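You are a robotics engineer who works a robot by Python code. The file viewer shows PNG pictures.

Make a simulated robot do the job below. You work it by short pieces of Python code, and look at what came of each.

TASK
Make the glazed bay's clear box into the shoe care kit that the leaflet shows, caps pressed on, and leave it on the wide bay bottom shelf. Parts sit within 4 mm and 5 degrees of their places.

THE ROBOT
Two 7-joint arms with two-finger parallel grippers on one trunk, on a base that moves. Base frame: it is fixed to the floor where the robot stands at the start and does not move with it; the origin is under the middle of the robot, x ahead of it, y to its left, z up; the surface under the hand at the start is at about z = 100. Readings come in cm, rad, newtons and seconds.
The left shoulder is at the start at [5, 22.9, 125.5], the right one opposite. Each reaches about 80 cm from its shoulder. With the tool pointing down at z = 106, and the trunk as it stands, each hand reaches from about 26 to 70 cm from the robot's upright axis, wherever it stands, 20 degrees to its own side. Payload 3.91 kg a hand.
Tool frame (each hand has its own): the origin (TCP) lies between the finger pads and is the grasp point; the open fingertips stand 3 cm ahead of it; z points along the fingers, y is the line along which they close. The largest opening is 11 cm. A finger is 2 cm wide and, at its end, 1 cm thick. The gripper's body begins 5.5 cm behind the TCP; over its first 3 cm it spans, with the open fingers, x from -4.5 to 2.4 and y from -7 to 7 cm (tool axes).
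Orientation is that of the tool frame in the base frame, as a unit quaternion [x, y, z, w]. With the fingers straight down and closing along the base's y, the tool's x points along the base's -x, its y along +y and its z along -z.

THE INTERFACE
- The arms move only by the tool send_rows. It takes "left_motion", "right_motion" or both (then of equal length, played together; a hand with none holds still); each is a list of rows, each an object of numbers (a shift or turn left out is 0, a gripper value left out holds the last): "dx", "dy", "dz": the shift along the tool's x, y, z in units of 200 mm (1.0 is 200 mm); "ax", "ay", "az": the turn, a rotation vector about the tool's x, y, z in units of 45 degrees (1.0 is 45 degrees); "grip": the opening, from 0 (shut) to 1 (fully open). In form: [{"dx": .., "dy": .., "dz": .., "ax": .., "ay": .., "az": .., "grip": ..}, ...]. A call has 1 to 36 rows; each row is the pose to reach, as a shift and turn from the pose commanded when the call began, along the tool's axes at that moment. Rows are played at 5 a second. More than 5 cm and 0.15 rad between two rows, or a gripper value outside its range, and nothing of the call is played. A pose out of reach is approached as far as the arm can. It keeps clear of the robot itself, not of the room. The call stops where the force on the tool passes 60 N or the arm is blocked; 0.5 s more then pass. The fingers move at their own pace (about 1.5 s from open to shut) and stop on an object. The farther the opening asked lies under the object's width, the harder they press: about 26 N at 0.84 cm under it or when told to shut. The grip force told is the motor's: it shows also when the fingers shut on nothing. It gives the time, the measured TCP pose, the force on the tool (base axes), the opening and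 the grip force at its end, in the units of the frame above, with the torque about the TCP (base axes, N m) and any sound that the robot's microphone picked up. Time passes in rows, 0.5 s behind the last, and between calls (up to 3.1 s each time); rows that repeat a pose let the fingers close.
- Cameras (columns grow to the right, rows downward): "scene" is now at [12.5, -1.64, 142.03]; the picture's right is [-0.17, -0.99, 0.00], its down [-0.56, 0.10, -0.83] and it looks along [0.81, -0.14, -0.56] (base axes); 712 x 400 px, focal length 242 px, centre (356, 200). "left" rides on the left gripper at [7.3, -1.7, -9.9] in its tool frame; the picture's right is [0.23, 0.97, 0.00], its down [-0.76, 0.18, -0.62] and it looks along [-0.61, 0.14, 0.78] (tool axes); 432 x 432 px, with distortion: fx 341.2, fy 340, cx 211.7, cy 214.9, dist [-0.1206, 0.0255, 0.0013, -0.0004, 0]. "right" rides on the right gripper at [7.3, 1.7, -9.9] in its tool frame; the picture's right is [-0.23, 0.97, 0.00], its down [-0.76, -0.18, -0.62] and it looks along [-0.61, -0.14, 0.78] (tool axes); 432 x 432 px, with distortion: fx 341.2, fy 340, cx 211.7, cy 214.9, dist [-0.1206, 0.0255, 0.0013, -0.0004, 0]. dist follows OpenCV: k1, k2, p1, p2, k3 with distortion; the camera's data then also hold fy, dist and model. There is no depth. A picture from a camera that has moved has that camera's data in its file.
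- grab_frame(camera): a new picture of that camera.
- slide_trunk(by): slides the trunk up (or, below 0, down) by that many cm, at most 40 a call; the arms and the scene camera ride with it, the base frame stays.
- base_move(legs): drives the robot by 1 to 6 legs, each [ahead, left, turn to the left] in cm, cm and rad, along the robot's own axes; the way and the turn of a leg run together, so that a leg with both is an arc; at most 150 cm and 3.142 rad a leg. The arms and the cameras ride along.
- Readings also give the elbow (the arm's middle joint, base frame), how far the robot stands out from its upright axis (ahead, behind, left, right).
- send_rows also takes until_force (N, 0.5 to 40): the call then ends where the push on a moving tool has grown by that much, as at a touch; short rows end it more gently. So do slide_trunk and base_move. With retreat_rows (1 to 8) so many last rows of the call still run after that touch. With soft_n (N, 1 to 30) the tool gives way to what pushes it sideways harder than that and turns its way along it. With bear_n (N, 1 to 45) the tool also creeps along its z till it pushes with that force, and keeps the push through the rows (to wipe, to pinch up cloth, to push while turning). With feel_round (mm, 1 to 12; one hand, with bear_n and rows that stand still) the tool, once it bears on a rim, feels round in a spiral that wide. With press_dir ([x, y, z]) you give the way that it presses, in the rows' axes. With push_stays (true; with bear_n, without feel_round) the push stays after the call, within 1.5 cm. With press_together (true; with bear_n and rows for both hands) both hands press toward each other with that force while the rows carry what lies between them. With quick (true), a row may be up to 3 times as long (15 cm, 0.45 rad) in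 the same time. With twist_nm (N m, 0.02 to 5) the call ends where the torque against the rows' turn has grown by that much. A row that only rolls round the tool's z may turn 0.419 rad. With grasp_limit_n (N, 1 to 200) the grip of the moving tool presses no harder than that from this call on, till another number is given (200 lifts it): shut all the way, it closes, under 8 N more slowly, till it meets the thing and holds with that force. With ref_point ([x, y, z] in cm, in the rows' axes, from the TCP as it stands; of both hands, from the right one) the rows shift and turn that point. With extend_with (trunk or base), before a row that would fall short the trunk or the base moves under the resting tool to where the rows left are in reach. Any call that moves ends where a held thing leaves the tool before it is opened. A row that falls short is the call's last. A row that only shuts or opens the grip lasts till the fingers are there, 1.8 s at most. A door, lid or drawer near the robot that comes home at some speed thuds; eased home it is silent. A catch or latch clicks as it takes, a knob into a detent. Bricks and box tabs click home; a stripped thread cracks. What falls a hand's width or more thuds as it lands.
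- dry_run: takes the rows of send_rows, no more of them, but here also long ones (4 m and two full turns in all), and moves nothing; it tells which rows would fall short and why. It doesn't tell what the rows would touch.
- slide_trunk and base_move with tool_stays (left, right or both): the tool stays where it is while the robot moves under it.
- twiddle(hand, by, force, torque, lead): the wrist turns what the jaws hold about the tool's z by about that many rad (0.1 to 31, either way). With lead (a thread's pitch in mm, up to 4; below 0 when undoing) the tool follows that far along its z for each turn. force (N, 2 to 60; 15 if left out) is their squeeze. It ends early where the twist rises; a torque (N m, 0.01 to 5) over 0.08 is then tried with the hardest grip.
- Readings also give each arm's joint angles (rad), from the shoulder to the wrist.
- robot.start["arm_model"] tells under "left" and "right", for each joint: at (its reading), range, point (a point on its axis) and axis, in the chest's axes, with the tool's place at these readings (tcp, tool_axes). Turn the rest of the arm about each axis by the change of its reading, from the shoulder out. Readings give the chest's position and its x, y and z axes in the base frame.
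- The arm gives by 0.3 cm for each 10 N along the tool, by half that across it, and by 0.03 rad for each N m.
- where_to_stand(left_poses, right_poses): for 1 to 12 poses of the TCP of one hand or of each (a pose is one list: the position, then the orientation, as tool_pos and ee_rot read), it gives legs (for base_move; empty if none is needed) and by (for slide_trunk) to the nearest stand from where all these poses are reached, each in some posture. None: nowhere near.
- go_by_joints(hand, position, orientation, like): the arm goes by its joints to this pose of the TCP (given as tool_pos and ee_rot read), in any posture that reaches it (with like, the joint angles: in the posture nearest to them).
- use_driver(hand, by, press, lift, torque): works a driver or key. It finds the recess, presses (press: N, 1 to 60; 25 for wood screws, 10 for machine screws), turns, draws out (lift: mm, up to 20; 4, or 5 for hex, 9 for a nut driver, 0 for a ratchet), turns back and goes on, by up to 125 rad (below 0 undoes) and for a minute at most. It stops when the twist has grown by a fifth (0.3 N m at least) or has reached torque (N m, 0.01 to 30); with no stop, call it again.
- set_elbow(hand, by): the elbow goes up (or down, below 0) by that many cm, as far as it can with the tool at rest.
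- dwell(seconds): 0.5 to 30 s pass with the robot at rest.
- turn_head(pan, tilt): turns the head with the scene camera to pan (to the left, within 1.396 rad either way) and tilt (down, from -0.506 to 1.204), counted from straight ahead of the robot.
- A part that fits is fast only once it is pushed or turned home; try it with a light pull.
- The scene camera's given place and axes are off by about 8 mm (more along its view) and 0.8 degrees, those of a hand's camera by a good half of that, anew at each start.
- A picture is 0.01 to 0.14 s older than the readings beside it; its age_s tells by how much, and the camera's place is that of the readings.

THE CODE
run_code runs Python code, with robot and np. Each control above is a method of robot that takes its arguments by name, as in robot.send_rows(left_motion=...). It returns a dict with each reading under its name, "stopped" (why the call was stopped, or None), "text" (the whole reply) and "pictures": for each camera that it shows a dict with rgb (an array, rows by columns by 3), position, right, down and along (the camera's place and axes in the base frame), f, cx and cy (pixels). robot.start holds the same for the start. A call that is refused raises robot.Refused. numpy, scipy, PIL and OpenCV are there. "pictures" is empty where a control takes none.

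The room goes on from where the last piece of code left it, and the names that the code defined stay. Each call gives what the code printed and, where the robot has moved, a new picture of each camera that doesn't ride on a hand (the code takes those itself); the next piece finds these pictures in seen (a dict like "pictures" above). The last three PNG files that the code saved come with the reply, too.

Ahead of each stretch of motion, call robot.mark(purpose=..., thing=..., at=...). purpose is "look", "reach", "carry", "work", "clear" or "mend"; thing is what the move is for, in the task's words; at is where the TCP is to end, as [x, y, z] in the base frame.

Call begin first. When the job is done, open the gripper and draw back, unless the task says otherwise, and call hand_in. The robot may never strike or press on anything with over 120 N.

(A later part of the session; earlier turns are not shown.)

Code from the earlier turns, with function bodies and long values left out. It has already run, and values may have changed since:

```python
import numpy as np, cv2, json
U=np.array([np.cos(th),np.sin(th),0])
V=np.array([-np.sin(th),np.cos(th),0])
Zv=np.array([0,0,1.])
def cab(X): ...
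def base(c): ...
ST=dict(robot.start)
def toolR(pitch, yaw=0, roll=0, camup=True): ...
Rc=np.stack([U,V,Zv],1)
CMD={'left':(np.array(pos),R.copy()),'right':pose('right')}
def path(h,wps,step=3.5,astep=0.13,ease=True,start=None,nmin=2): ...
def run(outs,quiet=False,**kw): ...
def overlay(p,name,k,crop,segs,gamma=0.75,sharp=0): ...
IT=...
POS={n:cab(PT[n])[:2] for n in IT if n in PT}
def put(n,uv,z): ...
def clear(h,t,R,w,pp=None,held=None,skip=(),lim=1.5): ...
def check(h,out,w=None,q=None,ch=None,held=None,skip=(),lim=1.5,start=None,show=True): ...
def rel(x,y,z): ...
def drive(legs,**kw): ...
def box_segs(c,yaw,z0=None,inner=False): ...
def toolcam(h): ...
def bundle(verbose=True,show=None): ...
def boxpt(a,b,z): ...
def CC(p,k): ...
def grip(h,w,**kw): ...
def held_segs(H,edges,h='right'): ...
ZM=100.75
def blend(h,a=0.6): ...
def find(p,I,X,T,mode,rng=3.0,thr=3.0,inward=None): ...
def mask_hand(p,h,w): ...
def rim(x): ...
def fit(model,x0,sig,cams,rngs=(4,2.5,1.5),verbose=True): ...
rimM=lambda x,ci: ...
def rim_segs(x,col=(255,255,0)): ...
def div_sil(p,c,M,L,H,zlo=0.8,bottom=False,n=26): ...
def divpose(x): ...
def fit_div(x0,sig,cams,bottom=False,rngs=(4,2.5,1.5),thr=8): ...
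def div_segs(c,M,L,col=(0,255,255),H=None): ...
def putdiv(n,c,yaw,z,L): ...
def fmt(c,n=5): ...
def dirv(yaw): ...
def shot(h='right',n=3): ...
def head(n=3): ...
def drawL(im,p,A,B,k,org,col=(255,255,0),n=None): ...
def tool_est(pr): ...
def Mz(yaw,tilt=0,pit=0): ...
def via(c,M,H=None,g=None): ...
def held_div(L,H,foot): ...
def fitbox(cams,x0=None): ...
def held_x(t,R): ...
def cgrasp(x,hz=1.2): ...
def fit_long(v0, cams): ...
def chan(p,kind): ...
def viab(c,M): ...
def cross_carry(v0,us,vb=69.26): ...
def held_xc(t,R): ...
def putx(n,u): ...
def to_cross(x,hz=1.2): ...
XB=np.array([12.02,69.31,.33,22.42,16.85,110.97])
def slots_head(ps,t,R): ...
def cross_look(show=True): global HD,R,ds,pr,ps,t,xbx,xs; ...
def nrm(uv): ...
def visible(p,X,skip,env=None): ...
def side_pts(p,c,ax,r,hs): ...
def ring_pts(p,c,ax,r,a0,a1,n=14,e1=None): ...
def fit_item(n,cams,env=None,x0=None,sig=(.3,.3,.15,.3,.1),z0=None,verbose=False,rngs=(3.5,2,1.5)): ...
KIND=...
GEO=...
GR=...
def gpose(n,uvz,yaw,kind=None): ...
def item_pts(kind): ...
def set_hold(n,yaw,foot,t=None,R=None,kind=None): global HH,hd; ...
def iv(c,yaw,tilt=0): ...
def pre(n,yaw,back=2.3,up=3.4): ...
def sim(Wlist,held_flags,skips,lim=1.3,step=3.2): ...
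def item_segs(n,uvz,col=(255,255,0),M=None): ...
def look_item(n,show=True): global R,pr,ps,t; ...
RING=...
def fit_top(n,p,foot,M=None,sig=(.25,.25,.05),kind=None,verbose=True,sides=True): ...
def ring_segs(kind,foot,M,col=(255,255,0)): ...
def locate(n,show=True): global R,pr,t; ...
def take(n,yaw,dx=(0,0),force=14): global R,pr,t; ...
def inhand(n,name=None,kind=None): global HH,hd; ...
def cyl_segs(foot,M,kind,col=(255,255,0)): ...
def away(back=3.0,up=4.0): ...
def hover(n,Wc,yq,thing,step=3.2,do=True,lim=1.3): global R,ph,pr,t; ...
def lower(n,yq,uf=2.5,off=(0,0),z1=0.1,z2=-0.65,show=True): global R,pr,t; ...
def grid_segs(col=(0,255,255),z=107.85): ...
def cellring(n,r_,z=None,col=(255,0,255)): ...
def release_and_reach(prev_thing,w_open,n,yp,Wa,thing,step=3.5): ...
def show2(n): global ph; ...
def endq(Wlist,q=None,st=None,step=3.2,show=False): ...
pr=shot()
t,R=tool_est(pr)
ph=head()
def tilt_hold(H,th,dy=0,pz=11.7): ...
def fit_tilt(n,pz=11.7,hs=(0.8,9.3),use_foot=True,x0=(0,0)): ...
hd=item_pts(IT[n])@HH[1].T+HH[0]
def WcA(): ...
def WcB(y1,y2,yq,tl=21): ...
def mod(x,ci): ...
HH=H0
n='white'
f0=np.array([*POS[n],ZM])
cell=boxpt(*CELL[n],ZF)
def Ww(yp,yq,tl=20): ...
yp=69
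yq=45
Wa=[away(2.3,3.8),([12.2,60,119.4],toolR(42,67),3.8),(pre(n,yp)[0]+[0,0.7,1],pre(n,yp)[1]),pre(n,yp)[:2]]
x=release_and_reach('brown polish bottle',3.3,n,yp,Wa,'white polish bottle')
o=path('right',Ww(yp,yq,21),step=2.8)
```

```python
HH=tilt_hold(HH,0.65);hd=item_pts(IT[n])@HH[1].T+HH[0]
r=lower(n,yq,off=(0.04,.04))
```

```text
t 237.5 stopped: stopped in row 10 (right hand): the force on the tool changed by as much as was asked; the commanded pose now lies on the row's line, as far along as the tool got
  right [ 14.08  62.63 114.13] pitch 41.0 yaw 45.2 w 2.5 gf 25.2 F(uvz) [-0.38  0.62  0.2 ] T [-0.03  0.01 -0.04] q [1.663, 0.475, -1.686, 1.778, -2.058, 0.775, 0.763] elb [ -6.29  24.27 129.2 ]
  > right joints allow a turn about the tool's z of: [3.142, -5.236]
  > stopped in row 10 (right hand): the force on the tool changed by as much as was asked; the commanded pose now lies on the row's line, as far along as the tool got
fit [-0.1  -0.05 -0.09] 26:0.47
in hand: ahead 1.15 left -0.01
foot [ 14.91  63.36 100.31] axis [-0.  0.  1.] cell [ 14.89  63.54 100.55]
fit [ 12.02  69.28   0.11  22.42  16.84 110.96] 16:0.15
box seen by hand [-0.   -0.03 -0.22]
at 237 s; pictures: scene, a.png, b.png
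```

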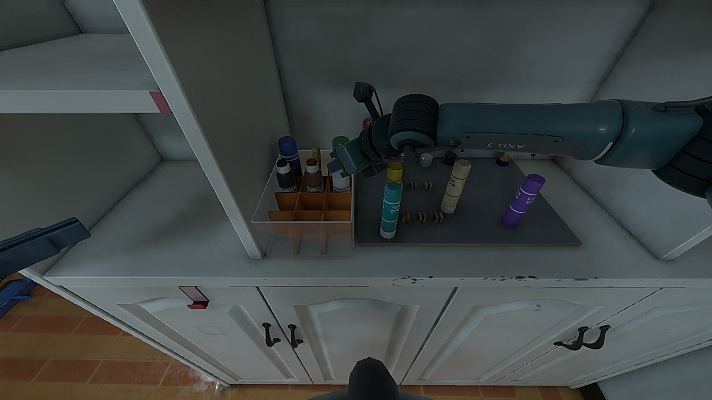

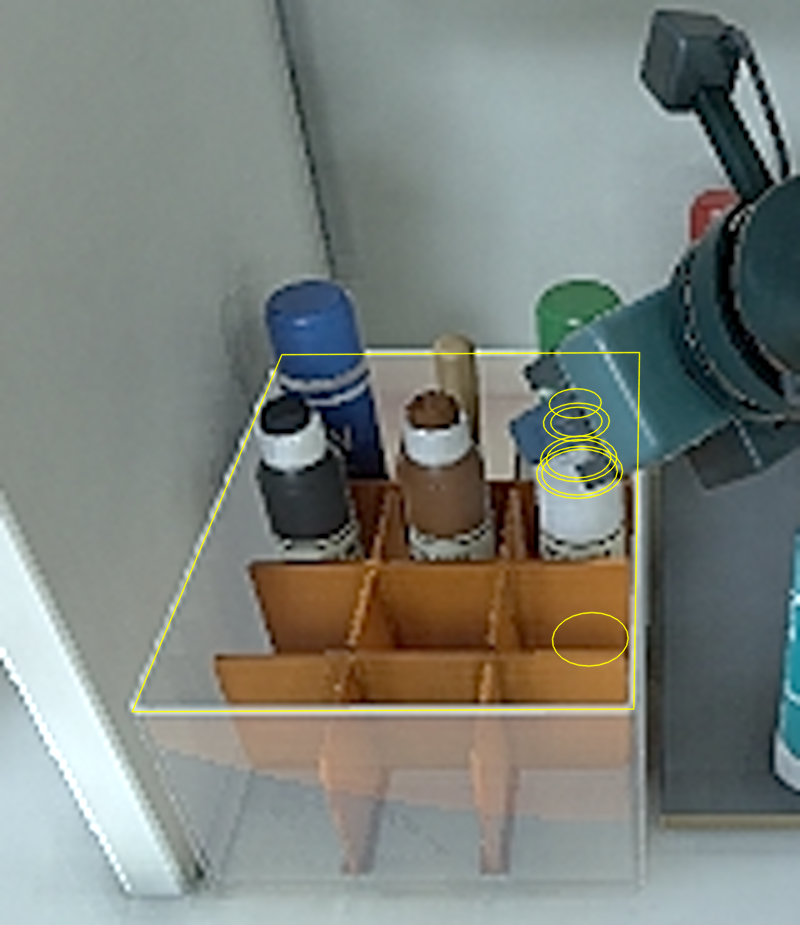

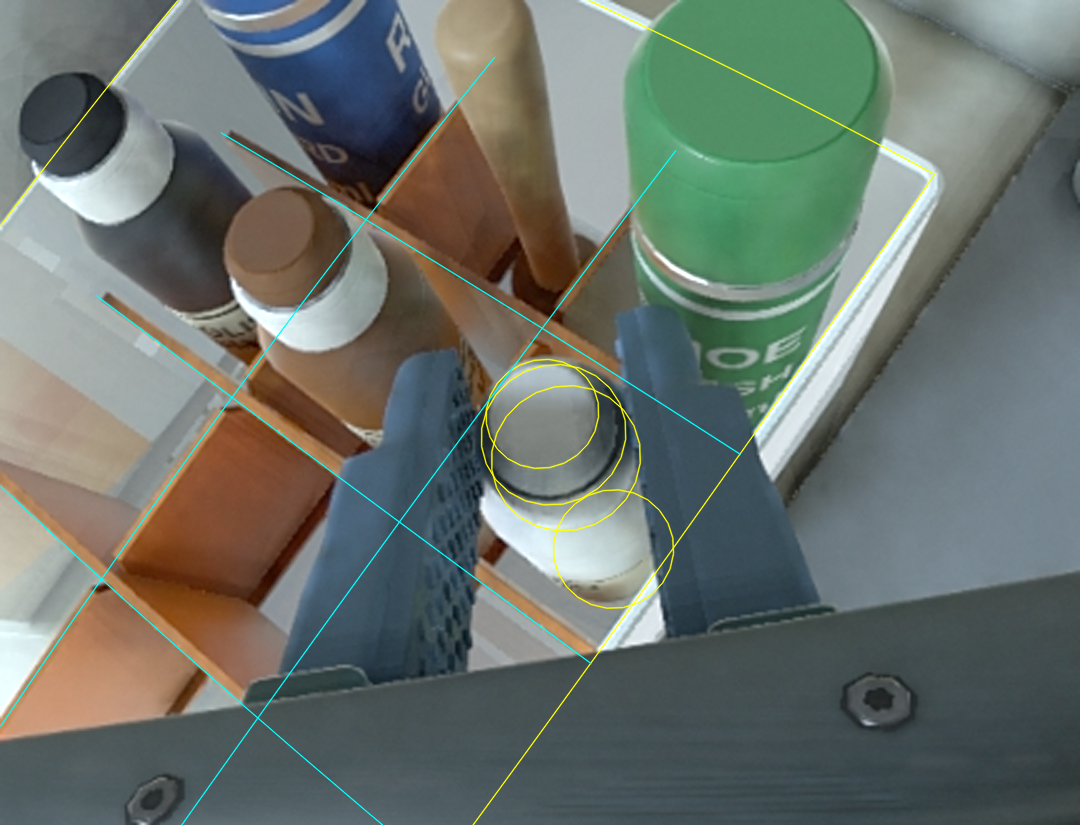

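```python
put('white',[14.93,63.47],100.3);CMD['right']=(t,R)
for k in ('black','brown','blue','green','br1'): put(k,POS[k],100.3)
BOT={'capk':'black','capb':'brown','capw':'white'};ZC=111.2
GR['cap']=(55,0.75,3.55,3.25)
def cap_plan(n,yp,yq,start=None):
    f0=np.array([*POS[n],ZM]);set_hold(n,yp,f0);b=np.array([*POS[BOT[n]],ZC])
    Wc=[iv(f0+[-.3,0,2.2],yp),iv([f0[0]-3,f0[1]+3,109],yp+3,4),iv([25,max(49,f0[1]+4),115.5],(yp+yq)/2,13),iv([18.5,57.5,117.2],(yp+3*yq)/4,16)]
    if b[1]>66: Wc+=[iv([15.5,b[1]-5,116.6],yq,13)]
    Wc+=[iv(b+[0,0,3.4],yq)]
    return f0,b,Wc
def cap_reach(n,yp,st,yq0):
    tc=cab(st[0]);z=Rc.T@st[1][:,2];d=z*[1,1,0];d/=np.linalg.norm(d);p0=np.degrees(np.arcsin(-z[2]));f0=POS[n]
    W=[(tc-2*d+[0,0,3.8],toolR(min(p0,50),yq0))]
    if tc[1]>66: W+=[([15,60,120.3],toolR(43,yq0))]
    W+=[([21,(f0[1]+56)/2+1,119],toolR(48,(2*yq0+yp)/3),4.7),([f0[0]-4.5,f0[1]+1,112],toolR(54,(yq0+4*yp)/5)),pre(n,yp,2.0,3.6)]
    return W
def simcaps(plan,q=None,st=None,yq0=45):
    st=st or CMD['right'];q=np.array(ST['right_joint angles']) if q is None else q
    for n,yp,yq in plan:
        print('---',n,yp,yq);f0,b,Wc=cap_plan(n,yp,yq)
        for W,hf,sk in ((cap_reach(n,yp,st,yq0),0,['white']),([gpose(n,f0,yp)],0,[n]),(Wc,1,[n]),([iv(b,yq)],1,[n,BOT[n]])):
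            o=path('right',W,step=3.2,start=st);q=check('right',o,w=(3.9 if hf else 4.7),q=q,start=st,held=hd if hf else None,skip=sk,lim=1.3);st=o[-1][:2]
        yq0=yq
simcaps([('capk',15,75),('capb',25,60),('capw',20,50)])
```

```text
--- capk 15 75
15 rows, ik err 0.02 q end [ 1.58  0.64 -1.72  1.05 -1.6   0.85  0.19] elb [ -8.38  19.69 126.77] q4 1.05..1.85 q5 -2.04..-1.57 q6 0.79..0.93 q7 0.14..0.76
    fing-green 0.7@0
3 rows, ik err 0.01 q end [ 1.5   0.54 -1.7   0.87 -1.56  0.8   0.09] elb [ -6.9   22.36 124.62] q4 0.87..1.03 q5 -1.60..-1.56 q6 0.80..0.84 q7 0.09..0.18
    fing-mat 0.4@2, fing-back 0.5@2, fing-counter 0.9@2
18 rows, ik err 0.02 q end [ 1.72  0.01 -1.57  1.1  -1.3   1.05 -0.25] elb [ -3.76  38.3  131.31] q4 0.89..1.59 q5 -1.64..-1.30 q6 0.79..1.05 q7 -0.27..0.26
    fing-back 0.7@0, fing-blue 0.7@17, held-mat 0.8@0, held-black 0.9@17, fing-partL 0.9@17
3 rows, ik err 0.01 q end [ 1.67  0.02 -1.6   1.12 -1.33  0.99 -0.24] elb [ -3.54  38.07 129.64] q4 1.10..1.12 q5 -1.33..-1.31 q6 0.99..1.04 q7 -0.25..-0.24
    fing-blue 0.1@1, held-box 0.8@2, fing-partL 0.9@1
--- capb 25 60
14 rows, ik err 0.02 q end [ 1.63  0.44 -1.79  1.18 -1.68  0.84  0.4 ] elb [ -5.51  25.32 127.92] q4 1.16..1.51 q5 -1.68..-1.24 q6 0.84..0.98 q7 -0.38..0.40
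    fing-blue -0.0@0, fing-black 1.0@0, fing-partL 1.1@0
3 rows, ik err 0.02 q end [ 1.55  0.35 -1.78  1.02 -1.66  0.78  0.32] elb [ -4.65  27.85 125.62] q4 1.02..1.16 q5 -1.68..-1.66 q6 0.78..0.83 q7 0.32..0.39
    fing-mat 0.4@2, fing-counter 0.9@2
13 rows, ik err 0.01 q end [ 1.79  0.2  -1.65  1.38 -1.45  0.97  0.16] elb [ -4.34  32.35 133.15] q4 1.04..1.67 q5 -1.71..-1.45 q6 0.73..0.97 q7 0.16..0.46
    held-mat 0.8@0, held-brown 0.9@12
3 rows, ik err 0.01 q end [ 1.74  0.21 -1.69  1.4  -1.5   0.91  0.17] elb [ -4.06  32.24 131.61] q4 1.39..1.40 q5 -1.50..-1.45 q6 0.91..0.96 q7 0.16..0.17
    fing-br1 1.2@2
--- capw 20 50
14 rows, ik err 0.02 q end [ 1.62  0.56 -1.78  1.12 -1.61  0.83  0.27] elb [ -7.11  21.85 127.68] q4 1.12..1.64 q5 -1.61..-1.45 q6 0.80..0.91 q7 0.03..0.27
    fing-brown 0.9@0
3 rows, ik err 0.02 q end [ 1.54  0.47 -1.77  0.96 -1.58  0.77  0.19] elb [ -5.89  24.41 125.42] q4 0.96..1.10 q5 -1.60..-1.58 q6 0.77..0.82 q7 0.19..0.26
    fing-mat 0.4@2, fing-counter 0.9@2, fing-back 1.2@2
13 rows, ik err 0.02 q end [ 1.83  0.36 -1.7   1.57 -1.54  0.96  0.38] elb [ -5.69  27.48 134.19] q4 0.98..1.74 q5 -1.81..-1.54 q6 0.74..0.96 q7 0.20..0.57
    fing-green 0.7@12, held-mat 0.8@0, held-white 0.9@12, fing-mat 1.3@0
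3 rows, ik err 0.01 q end [ 1.78  0.36 -1.74  1.58 -1.6   0.9   0.41] elb [ -5.36  27.43 132.71] q4 1.57..1.58 q5 -1.60..-1.55 q6 0.90..0.95 q7 0.39..0.41
    fing-green 0.1@0, held-box 0.8@2, fing-box 1.0@2
at 237 s; pictures: none, as the robot has not moved
```

```python
for n in ('capk','capb','capw'):
    b=np.array([*POS[BOT[n]],ZC])
    for yq in ((60,65,70,75,80,85) if n=='capk' else (10,20,30,45,60,75)):
        T_,R_=gpose(n,b,yq);d=clear('right',base(T_),R_,3.8,None,None,[BOT[n]],1.5)
        print(n,yq,{k:round(v,2) for k,v in d.items()})
```

```text
capk 60 {'fing-partL': np.float64(0.35), 'fing-box': np.float64(1.08), 'fing-blue': np.float64(0.32)}
capk 65 {'fing-partL': np.float64(0.5), 'fing-box': np.float64(1.22), 'fing-blue': np.float64(0.36)}
capk 70 {'fing-partL': np.float64(0.68), 'fing-box': np.float64(1.33), 'fing-blue': np.float64(0.24)}
capk 75 {'fing-partL': np.float64(0.87), 'fing-box': np.float64(1.48), 'fing-blue': np.float64(0.18)}
capk 80 {'fing-partL': np.float64(1.08), 'fing-blue': np.float64(0.2)}
capk 85 {'fing-partL': np.float64(1.31), 'fing-blue': np.float64(0.26)}
capb 10 {'fing-black': np.float64(1.38), 'fing-white': np.float64(1.06)}
capb 20 {'fing-black': np.float64(1.33), 'fing-white': np.float64(1.08)}
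capb 30 {'fing-black': np.float64(1.14), 'fing-white': np.float64(1.18)}
capb 45 {'fing-br1': np.float64(1.39), 'fing-black': np.float64(1.29)}
capb 60 {'fing-br1': np.float64(1.21)}
capb 75 {'fing-br1': np.float64(1.43)}
capw 10 {'fing-box': np.float64(0.77), 'fing-brown': np.float64(1.4)}
capw 20 {'fing-box': np.float64(0.77), 'fing-green': np.float64(1.28), 'fing-brown': np.float64(1.32)}
capw 30 {'fing-box': np.float64(0.77), 'fing-green': np.float64(0.89), 'fing-brown': np.float64(1.15)}
capw 45 {'fing-box': np.float64(0.9), 'fing-green': np.float64(0.23), 'fing-brown': np.float64(1.33)}
capw 60 {'fing-box': np.float64(1.34), 'fing-green': np.float64(0.0)}
capw 75 {'fing-green': np.float64(-0.14)}
at 237 s; pictures: none, as the robot has not moved
```

```python
n='capk';yp=6;yq=78
f0,b,Wc=cap_plan(n,yp,yq)
Wa=cap_reach(n,yp,CMD['right'],45)
Wa.insert(1,([16.5,54,119.5],toolR(45,40),3.2))
Wa[2]=([22,44,118.5],toolR(49,28),4.6)
Wa[-1]=Wa[-1][:2]
o=path('right',Wa,step=3.5);q=check('right',o,w=3.2)
T_,R_=gpose(n,f0,yp);check('right',path('right',[(T_,R_)],start=o[-1][:2]),q=q,start=o[-1][:2],w=4.6,skip=[n])
x=release_and_reach('white polish bottle',3.2,n,yp,Wa,'black cap')
overlay(pr,'c.png',4,(60,60,330,290),cyl_segs(base([*(POS[n]+x[:2]),ZM]),Rc,'cap')+cyl_segs(base([*POS['capw'],ZM]),Rc,'cap'))
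```

```text
14 rows, ik err 0.01 q end [ 1.61  0.62 -1.76  1.09 -1.73  0.87  0.47] elb [ -8.08  20.16 127.3 ] q4 1.09..1.85 q5 -2.04..-1.67 q6 0.79..0.95 q7 0.35..0.77
    fing-white 0.1@0, fing-green 1.0@0
3 rows, ik err 0.02 q end [ 1.52  0.53 -1.75  0.92 -1.7   0.81  0.38] elb [ -6.71  22.68 125.12] q4 0.92..1.07 q5 -1.73..-1.70 q6 0.81..0.86 q7 0.38..0.46
    fing-mat 0.4@2, fing-counter 0.9@2, fing-back 0.9@2
t 241.3 stopped: None
  right [ 30.02  32.85 107.77] pitch 55.0 yaw 6.3 w 4.62 gf 0.1 F(uvz) [0.37 0.52 1.  ] T [-0.03 -0.02  0.01] q [1.574, 0.635, -1.712, 1.112, -1.77, 0.883, 0.478] elb [ -8.18  19.78 126.85]
  > right joints allow a turn about the tool's z of: [2.443, -3.491]
fit [0.05 0.1  0.07] 37:0.58
at 241 s; pictures: scene, a.png, b.png, c.png
```

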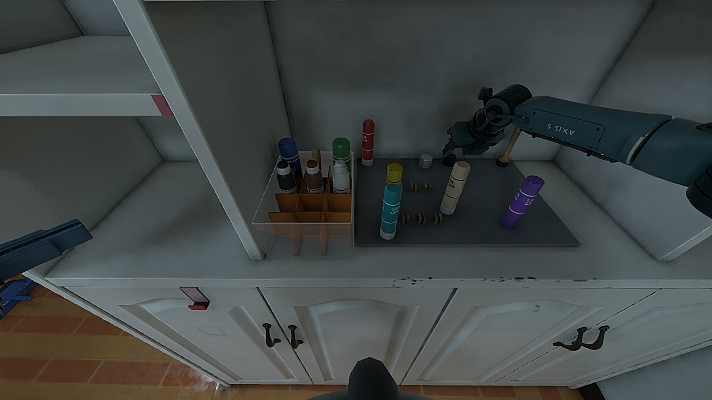

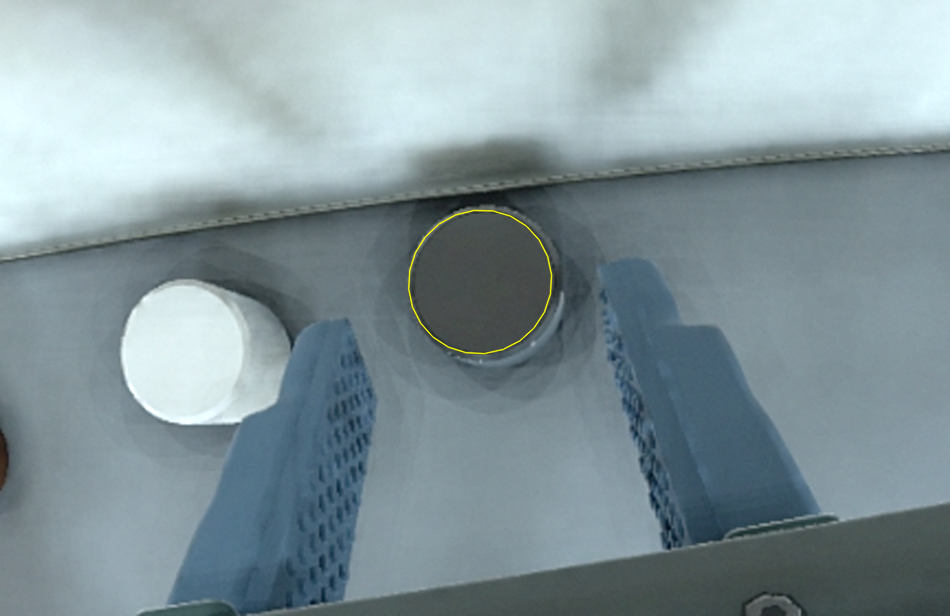

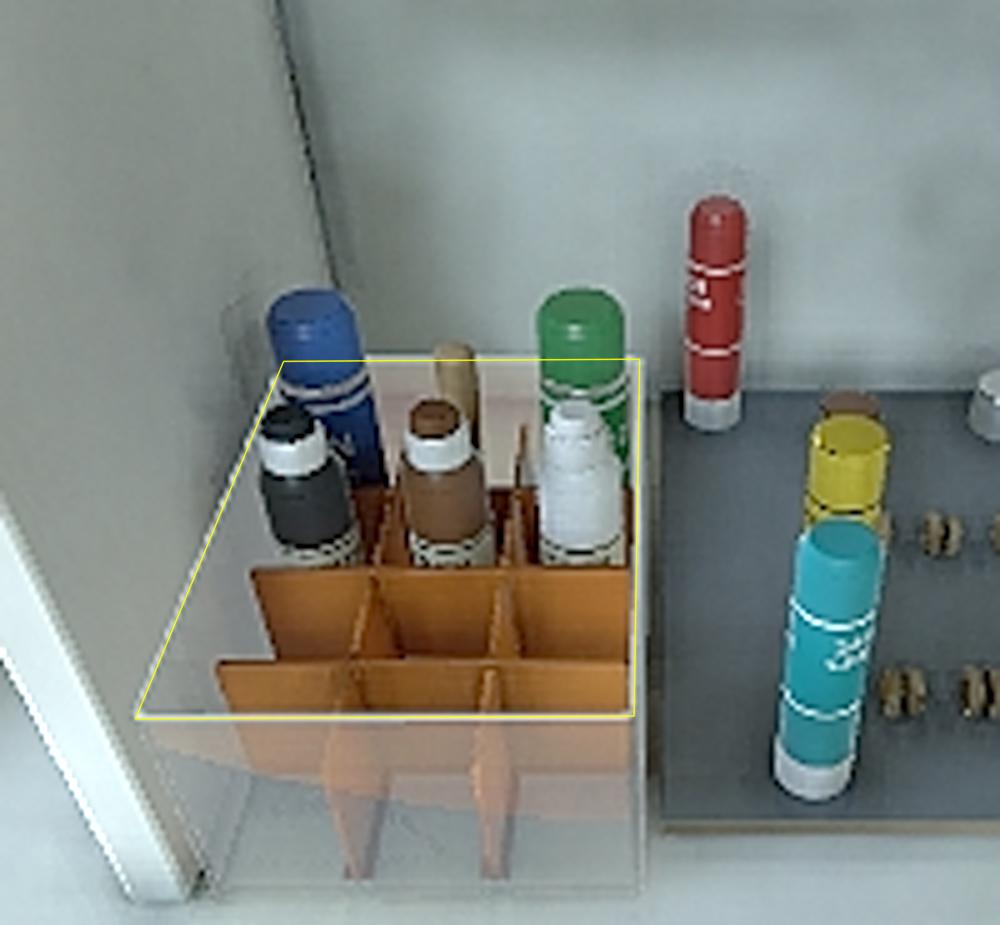

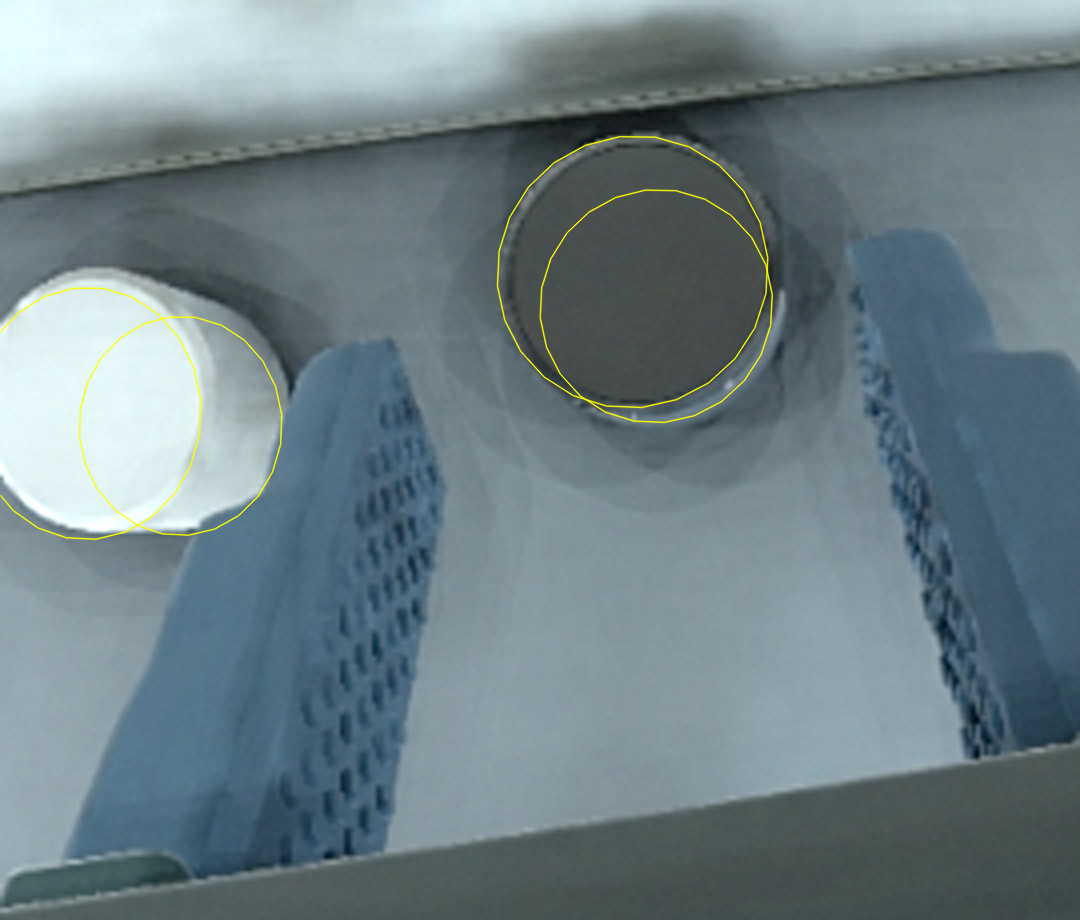

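```python
RING['cap']=[(2.72,1.67,0,360)];GEO['cap']['r']=1.68;KIND['cap']=[(0,2.75,1.68)];GR['cap']=(55,0.75,3.7,3.3)
x=locate(n);x=locate(n)
take(n,yp,x[:2]*.9,force=35)
print(cab(t))
overlay(pr,'a.png',4,(120,100,340,290),cyl_segs(t+R@HH[0],R@HH[1],IT[n]))
```

```text
fit [ 0.02  0.16 -0.02] 36:0.63
fit [ 0.04  0.1  -0.04] 35:0.92
t 243.0 stopped: None
  right [ 32.3   33.28 104.58] pitch 55.1 yaw 5.4 w 3.32 gf 26.3 F(uvz) [-0.43 -0.33  0.2 ] T [ 0.03 -0.    0.03] q [1.501, 0.522, -1.7, 0.908, -1.744, 0.827, 0.391] elb [ -6.7   22.95 124.92]
  > right joints allow a turn about the tool's z of: [2.618, -3.316]
fit [-0.02  0.11 -0.05] 16:0.17
in hand: ahead 0.68 left 0.00
[ 32.35  33.21 104.54]
at 243 s; pictures: scene, b.png, a.png
```

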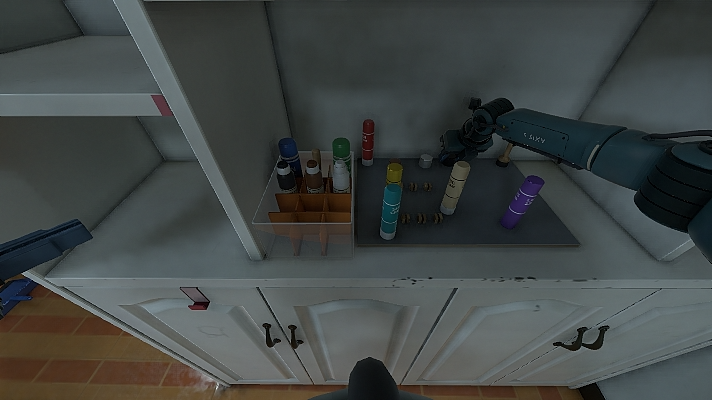

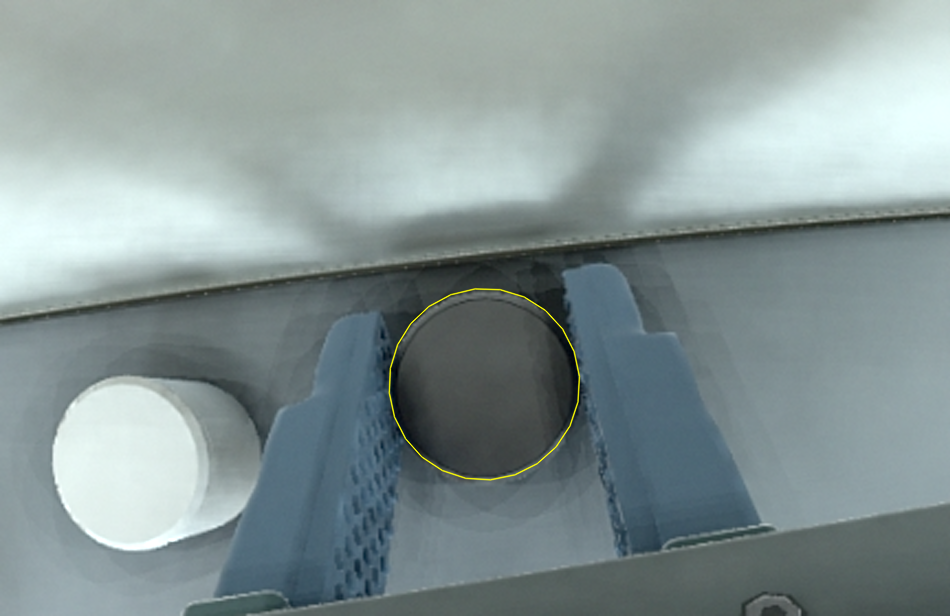

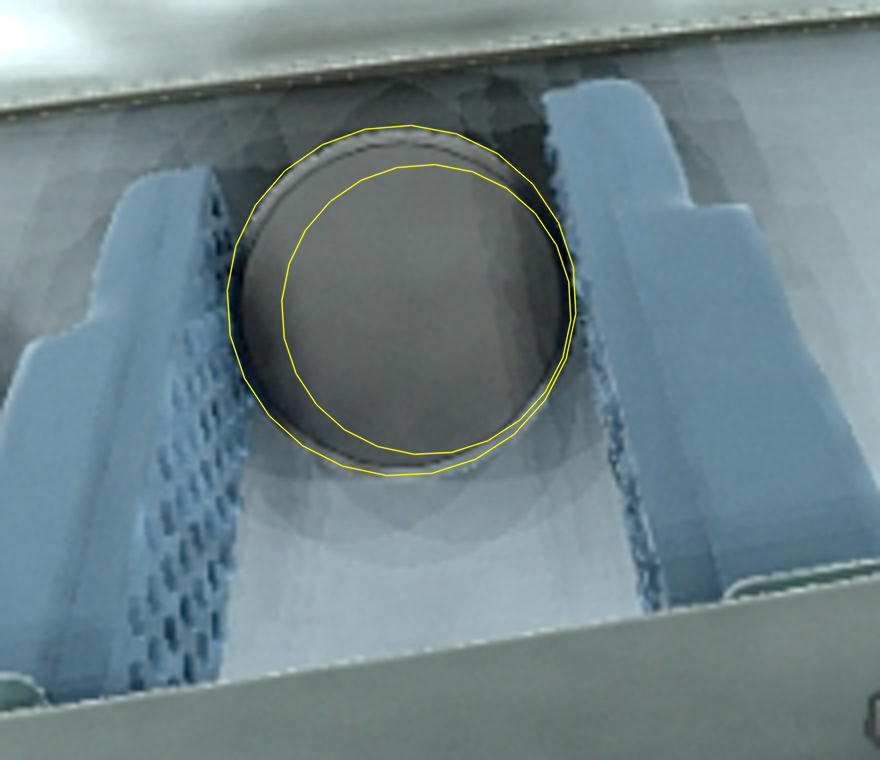

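```python
def cap_carry(n,yp,yq,f0,back=4.0):
    b=np.array([*POS[BOT[n]],ZC])
    Wc=[iv(f0+[-.3,0,2.2],yp),iv([f0[0]-3,f0[1]+3,109],yp+3,4),iv([25,max(49,f0[1]+4),115.5],(yp*2+yq)/3,13),iv([18.3,57.5,117.2],(yp+2*yq)/3,16)]
    if b[1]>72: Wc+=[iv([14.5,65.5,116.4],yq,11)]
    Wc+=[iv(b-back*dirv(yq)+[0,0,3.9],yq,1)]
    return b,Wc
def see_bottle(n):
    global pr,t,R,ph
    m=BOT[n];pr=shot();t,R=tool_est(pr);inhand(n)
    f_=base([*POS[m],100.3]);x=fit_top(m,pr,f_,sides=False)
    tc,Rt=pr['tool'];fb=f_+x[0]*U+x[1]*V
    fb2=t+R@(Rt.T@(fb-tc))  # in the frame of my tool estimate
    top=t+R@(Rt.T@(fb+12.4*Zv-tc))
    print('bottle',cab(fb),'top by tool',cab(top),'cap',cab(t+R@HH[0]),'axis',Rc.T@(R@HH[1][:,2]))
    overlay(pr,'b.png',3,(60,0,380,300),ring_segs('polish',fb,Rc)+ring_segs('cap',tc+Rt@HH[0],Rt@HH[1]))
    ph=head();overlay(ph,'a.png',7,(245,95,375,215),cyl_segs(t+R@HH[0],R@HH[1],'cap')+ring_segs('polish',fb,Rc))
    return cab(top)
b,Wc=cap_carry(n,yp,yq,f0)
o=path('right',Wc,step=3.2);q=check('right',o,held=hd,lim=1.3)
```

```text
18 rows, ik err 0.01 q end [ 1.7   0.15 -1.53  1.25 -1.3   1.06 -0.28] elb [ -3.74  33.85 131.16] q4 0.93..1.66 q5 -1.83..-1.29 q6 0.77..1.06 q7 -0.34..0.55
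    held-mat 0.7@0, fing-back 1.1@0, held-counter 1.3@0
at 243 s; pictures: none, as the robot has not moved
```

```python
robot.mark(purpose="carry",thing="black cap",at=list(map(float,base(iv(b,yq)[0]))))
r=run({'right':o});blend('right',.5)
top=see_bottle(n)
```

```text
t 247.1 stopped: None
  right [ 13.63  70.53 118.76] pitch 54.1 yaw 77.3 w 3.32 gf 26.4 F(uvz) [-0.27  0.24 -0.3 ] T [-0.03  0.    0.  ] q [1.721, 0.152, -1.553, 1.253, -1.281, 1.049, -0.283] elb [ -3.92  33.68 131.79]
  > right joints allow a turn about the tool's z of: [4.014, -2.618]
fit [-0.08 -0.02 -0.  ] 16:0.07
in hand: ahead 0.61 left -0.01
fit [-0.1   0.03 -0.  ] 40:0.23
bottle [ 14.6   75.28 100.3 ] top by tool [ 14.59  75.28 112.72] cap [ 13.84  71.24 115.  ] axis [-0.01 -0.02  1.  ]
at 247 s; pictures: scene, b.png, a.png
```

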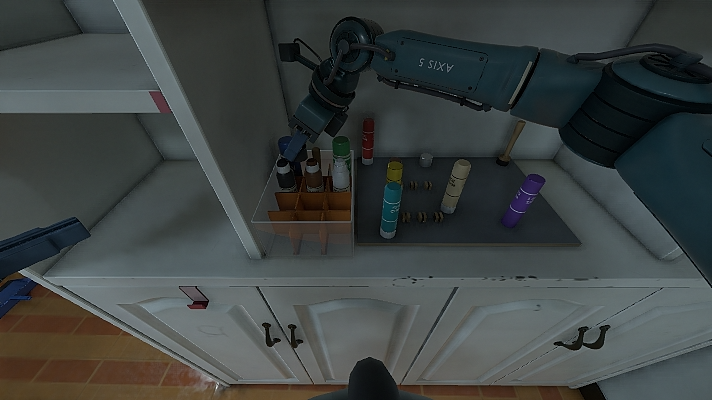

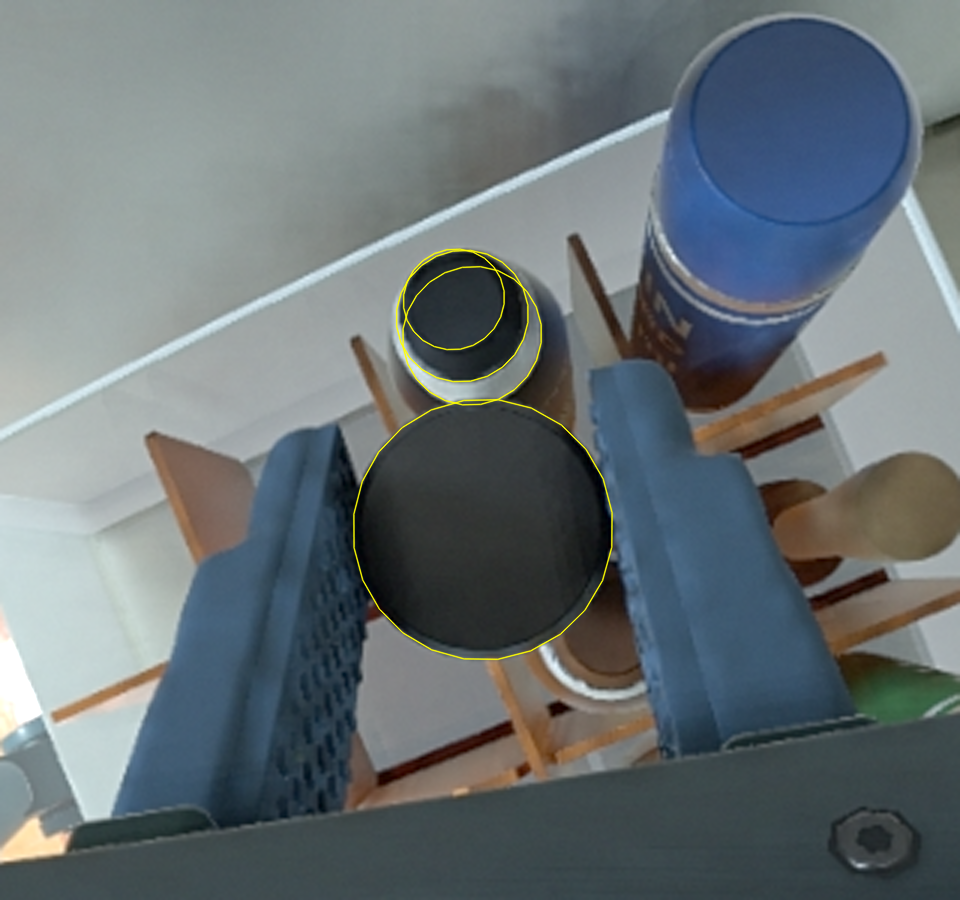

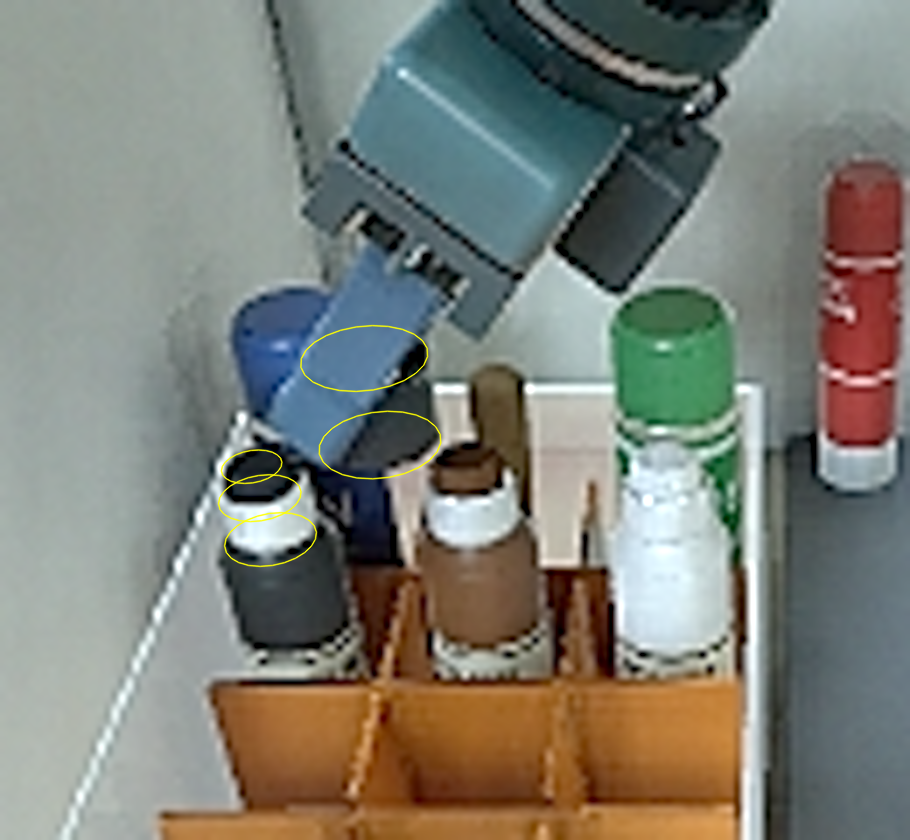

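```python
def cap_down(n,yq,top,uf=5):
    global pr,t,R,ph
    CMD['right']=(t,R);c=np.array([top[0],top[1],0])
    o=path('right',[iv(c+[0,0,114.95]-.6*dirv(yq),yq),iv(c+[0,0,114.4],yq),iv(c+[0,0,113.0],yq)],step=1.0,ease=False)
    o+=path('right',[iv(c+[0,0,110.8],yq)],step=0.25,ease=False,start=o[-1][:2])
    r=run({'right':o},until_force=uf);blend('right',.5)
    cap_see(n);return r
def cap_see(n):
    global pr,t,R,ph
    pr=shot();t,R=tool_est(pr);H=HH;inhand(n)
    print('cap',cab(t+R@HH[0]),'axis',Rc.T@(R@HH[1][:,2]))
    overlay(pr,'b.png',3,(60,0,380,300),ring_segs('cap',pr['tool'][0]+pr['tool'][1]@HH[0],pr['tool'][1]@HH[1])+rim_segs(XB))
    ph=head();overlay(ph,'a.png',7,(245,95,375,215),[])
r=cap_down(n,yq,top+[0.03,-.02,0])
print(r['text'][:600])
```

```text
t 251.8 stopped: stopped in row 15 (right hand): the force on the tool changed by as much as was asked; the commanded pose now lies on the row's line, as far along as the tool got
  right [ 14.51  74.6  115.17] pitch 55.1 yaw 77.4 w 3.32 gf 26.3 F(uvz) [-0.16  0.58  1.4 ] T [-0.04  0.04  0.02] q [1.662, 0.005, -1.581, 1.091, -1.311, 1.018, -0.318] elb [ -3.47  38.53 129.64]
  > right joints allow a turn about the tool's z of: [3.491, -2.618]
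  > stopped in row 15 (right hand): the force on the tool changed by as much as was asked; the commanded pose now lies on the row's line, as far along as the tool got
fit [-0. -0. -0.] 18:0.07
in hand: ahead 0.60 left -0.02
cap [ 14.7   75.19 111.36] axis [-0.  0.  1.]
t: 251.8
left_tool_pos: [67.92, 80.04, 119.16]
left_ee_rot: [0.688, -0.313, 0.596, 0.269]
left_force: [0.8, 1.1, -0.6]
left_ft_torque: [0.0, 0.01, 0.0]
left_width: 0.53
left_grip_force: 0.1
left_joint angles: [0.986, 2.313, -1.524, 2.41, 0.632, 0.592, -2.398]
left_elbow: [31.18, 102.18, 137.36]
right_tool_pos: [85.24, 53.75, 115.17]
right_ee_rot: [0.817, 0.493, 0.258, -0.153]
right_force: [0.0, 0.6, 1.4]
right_ft_torque: [-0.03, 0.05, 0.02]
right_width: 3.32
right_grip_force: 26.3
right_joint angles: [1.662, 0.005, -1.581, 1.091, -1.311, 1.018, -0.318]
right_elbow: [58.22, 23.84, 129.64]
right
at 252 s; pictures: scene, b.png, a.png
```

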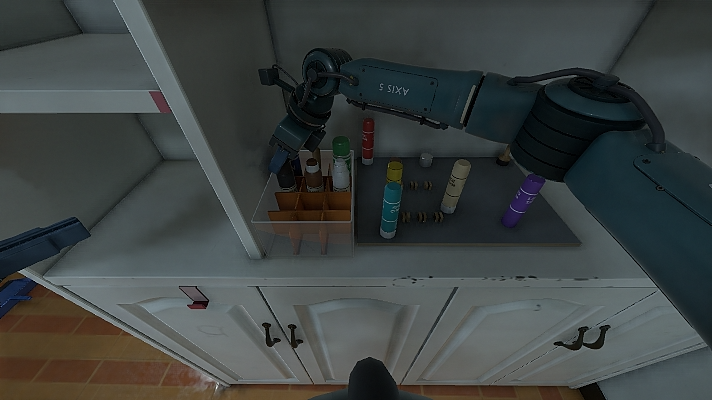

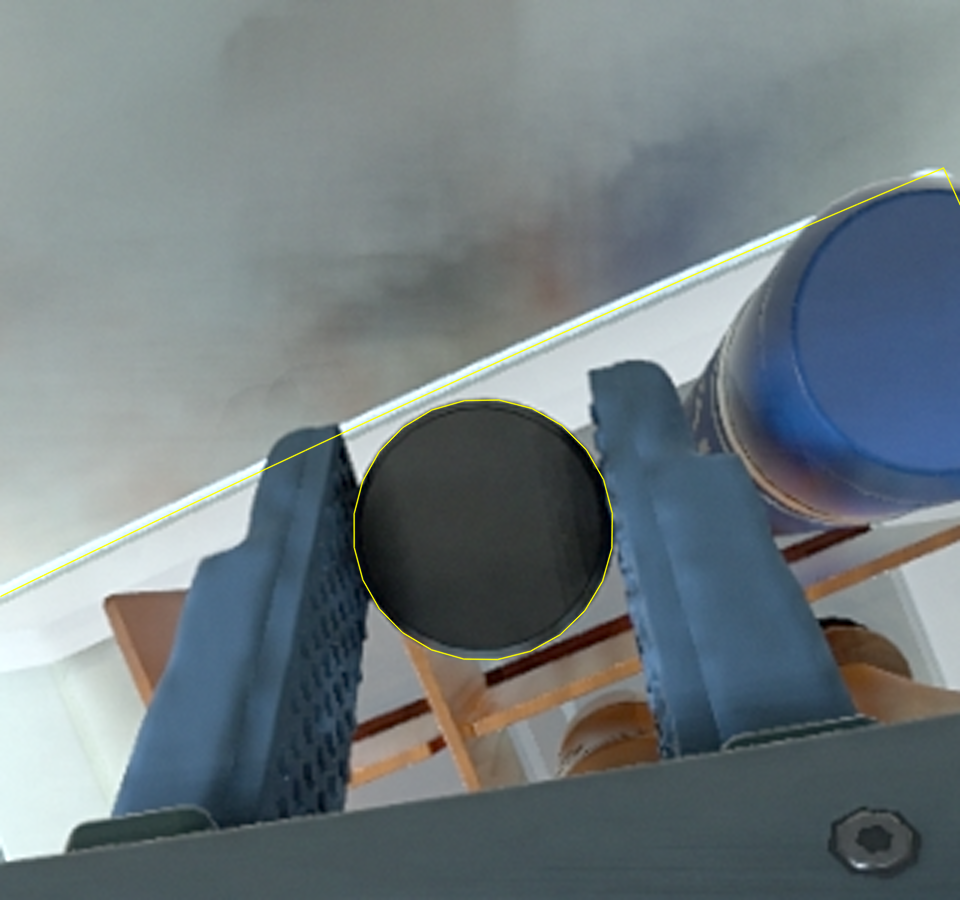

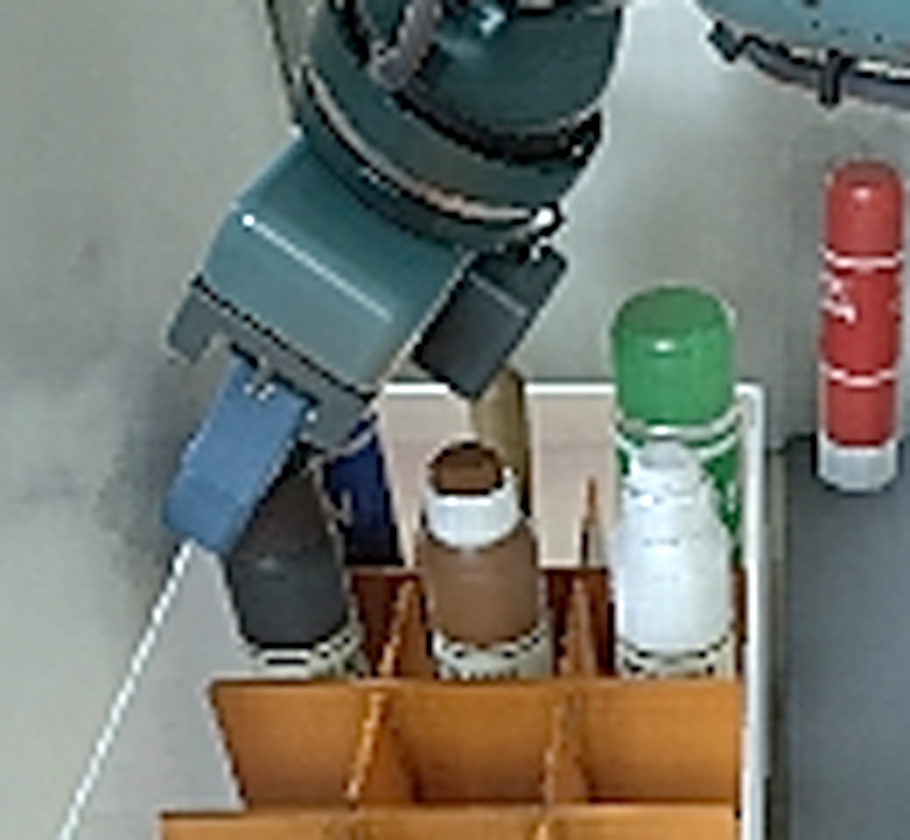

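```python
def cap_press(n,thing,F=20,rows=7):
    robot.mark(purpose="work",thing=thing,at=list(map(float,t-0.2*Zv)))
    p_,R_=CMD['right'];d=R_.T@(-Zv)
    r=run({'right':[(p_,R_,None)]*rows},bear_n=F,press_dir=list(map(float,d)))
    cap_see(n);return r
CMD['right']=(t,R)
r=cap_press(n,'black cap')
print([l for l in r['text'].split('\n') if 'sound' in l or 'click' in l or 'force' in l])
```

```text
t 253.4 stopped: None
  right [ 14.57  74.48 115.09] pitch 54.2 yaw 77.2 w 3.32 gf 26.0 F(uvz) [-0.34 -1.76 20.2 ] T [-0.02  0.06  0.04] q [1.655, 0.012, -1.58, 1.096, -1.314, 1.004, -0.319] elb [ -3.49  38.03 129.19]
  > right joints allow a turn about the tool's z of: [4.014, -2.618]
  > heard: snap
fit [ 0.  0. -0.] 18:0.07
in hand: ahead 0.61 left -0.02
cap [ 14.69  75.18 111.34] axis [-0.01 -0.01  1.  ]
['left_force: [0.6, -0.2, 0.6]', 'left_mean force: [0.05, 0.15, 0.07]', 'left_grip_force: 0.0', 'right_force: [-0.8, -1.6, 20.2]', 'right_mean force: [-1.16, -0.79, 15.89]', 'right_grip_force: 26.0']
at 253 s; pictures: scene, b.png, a.png
```

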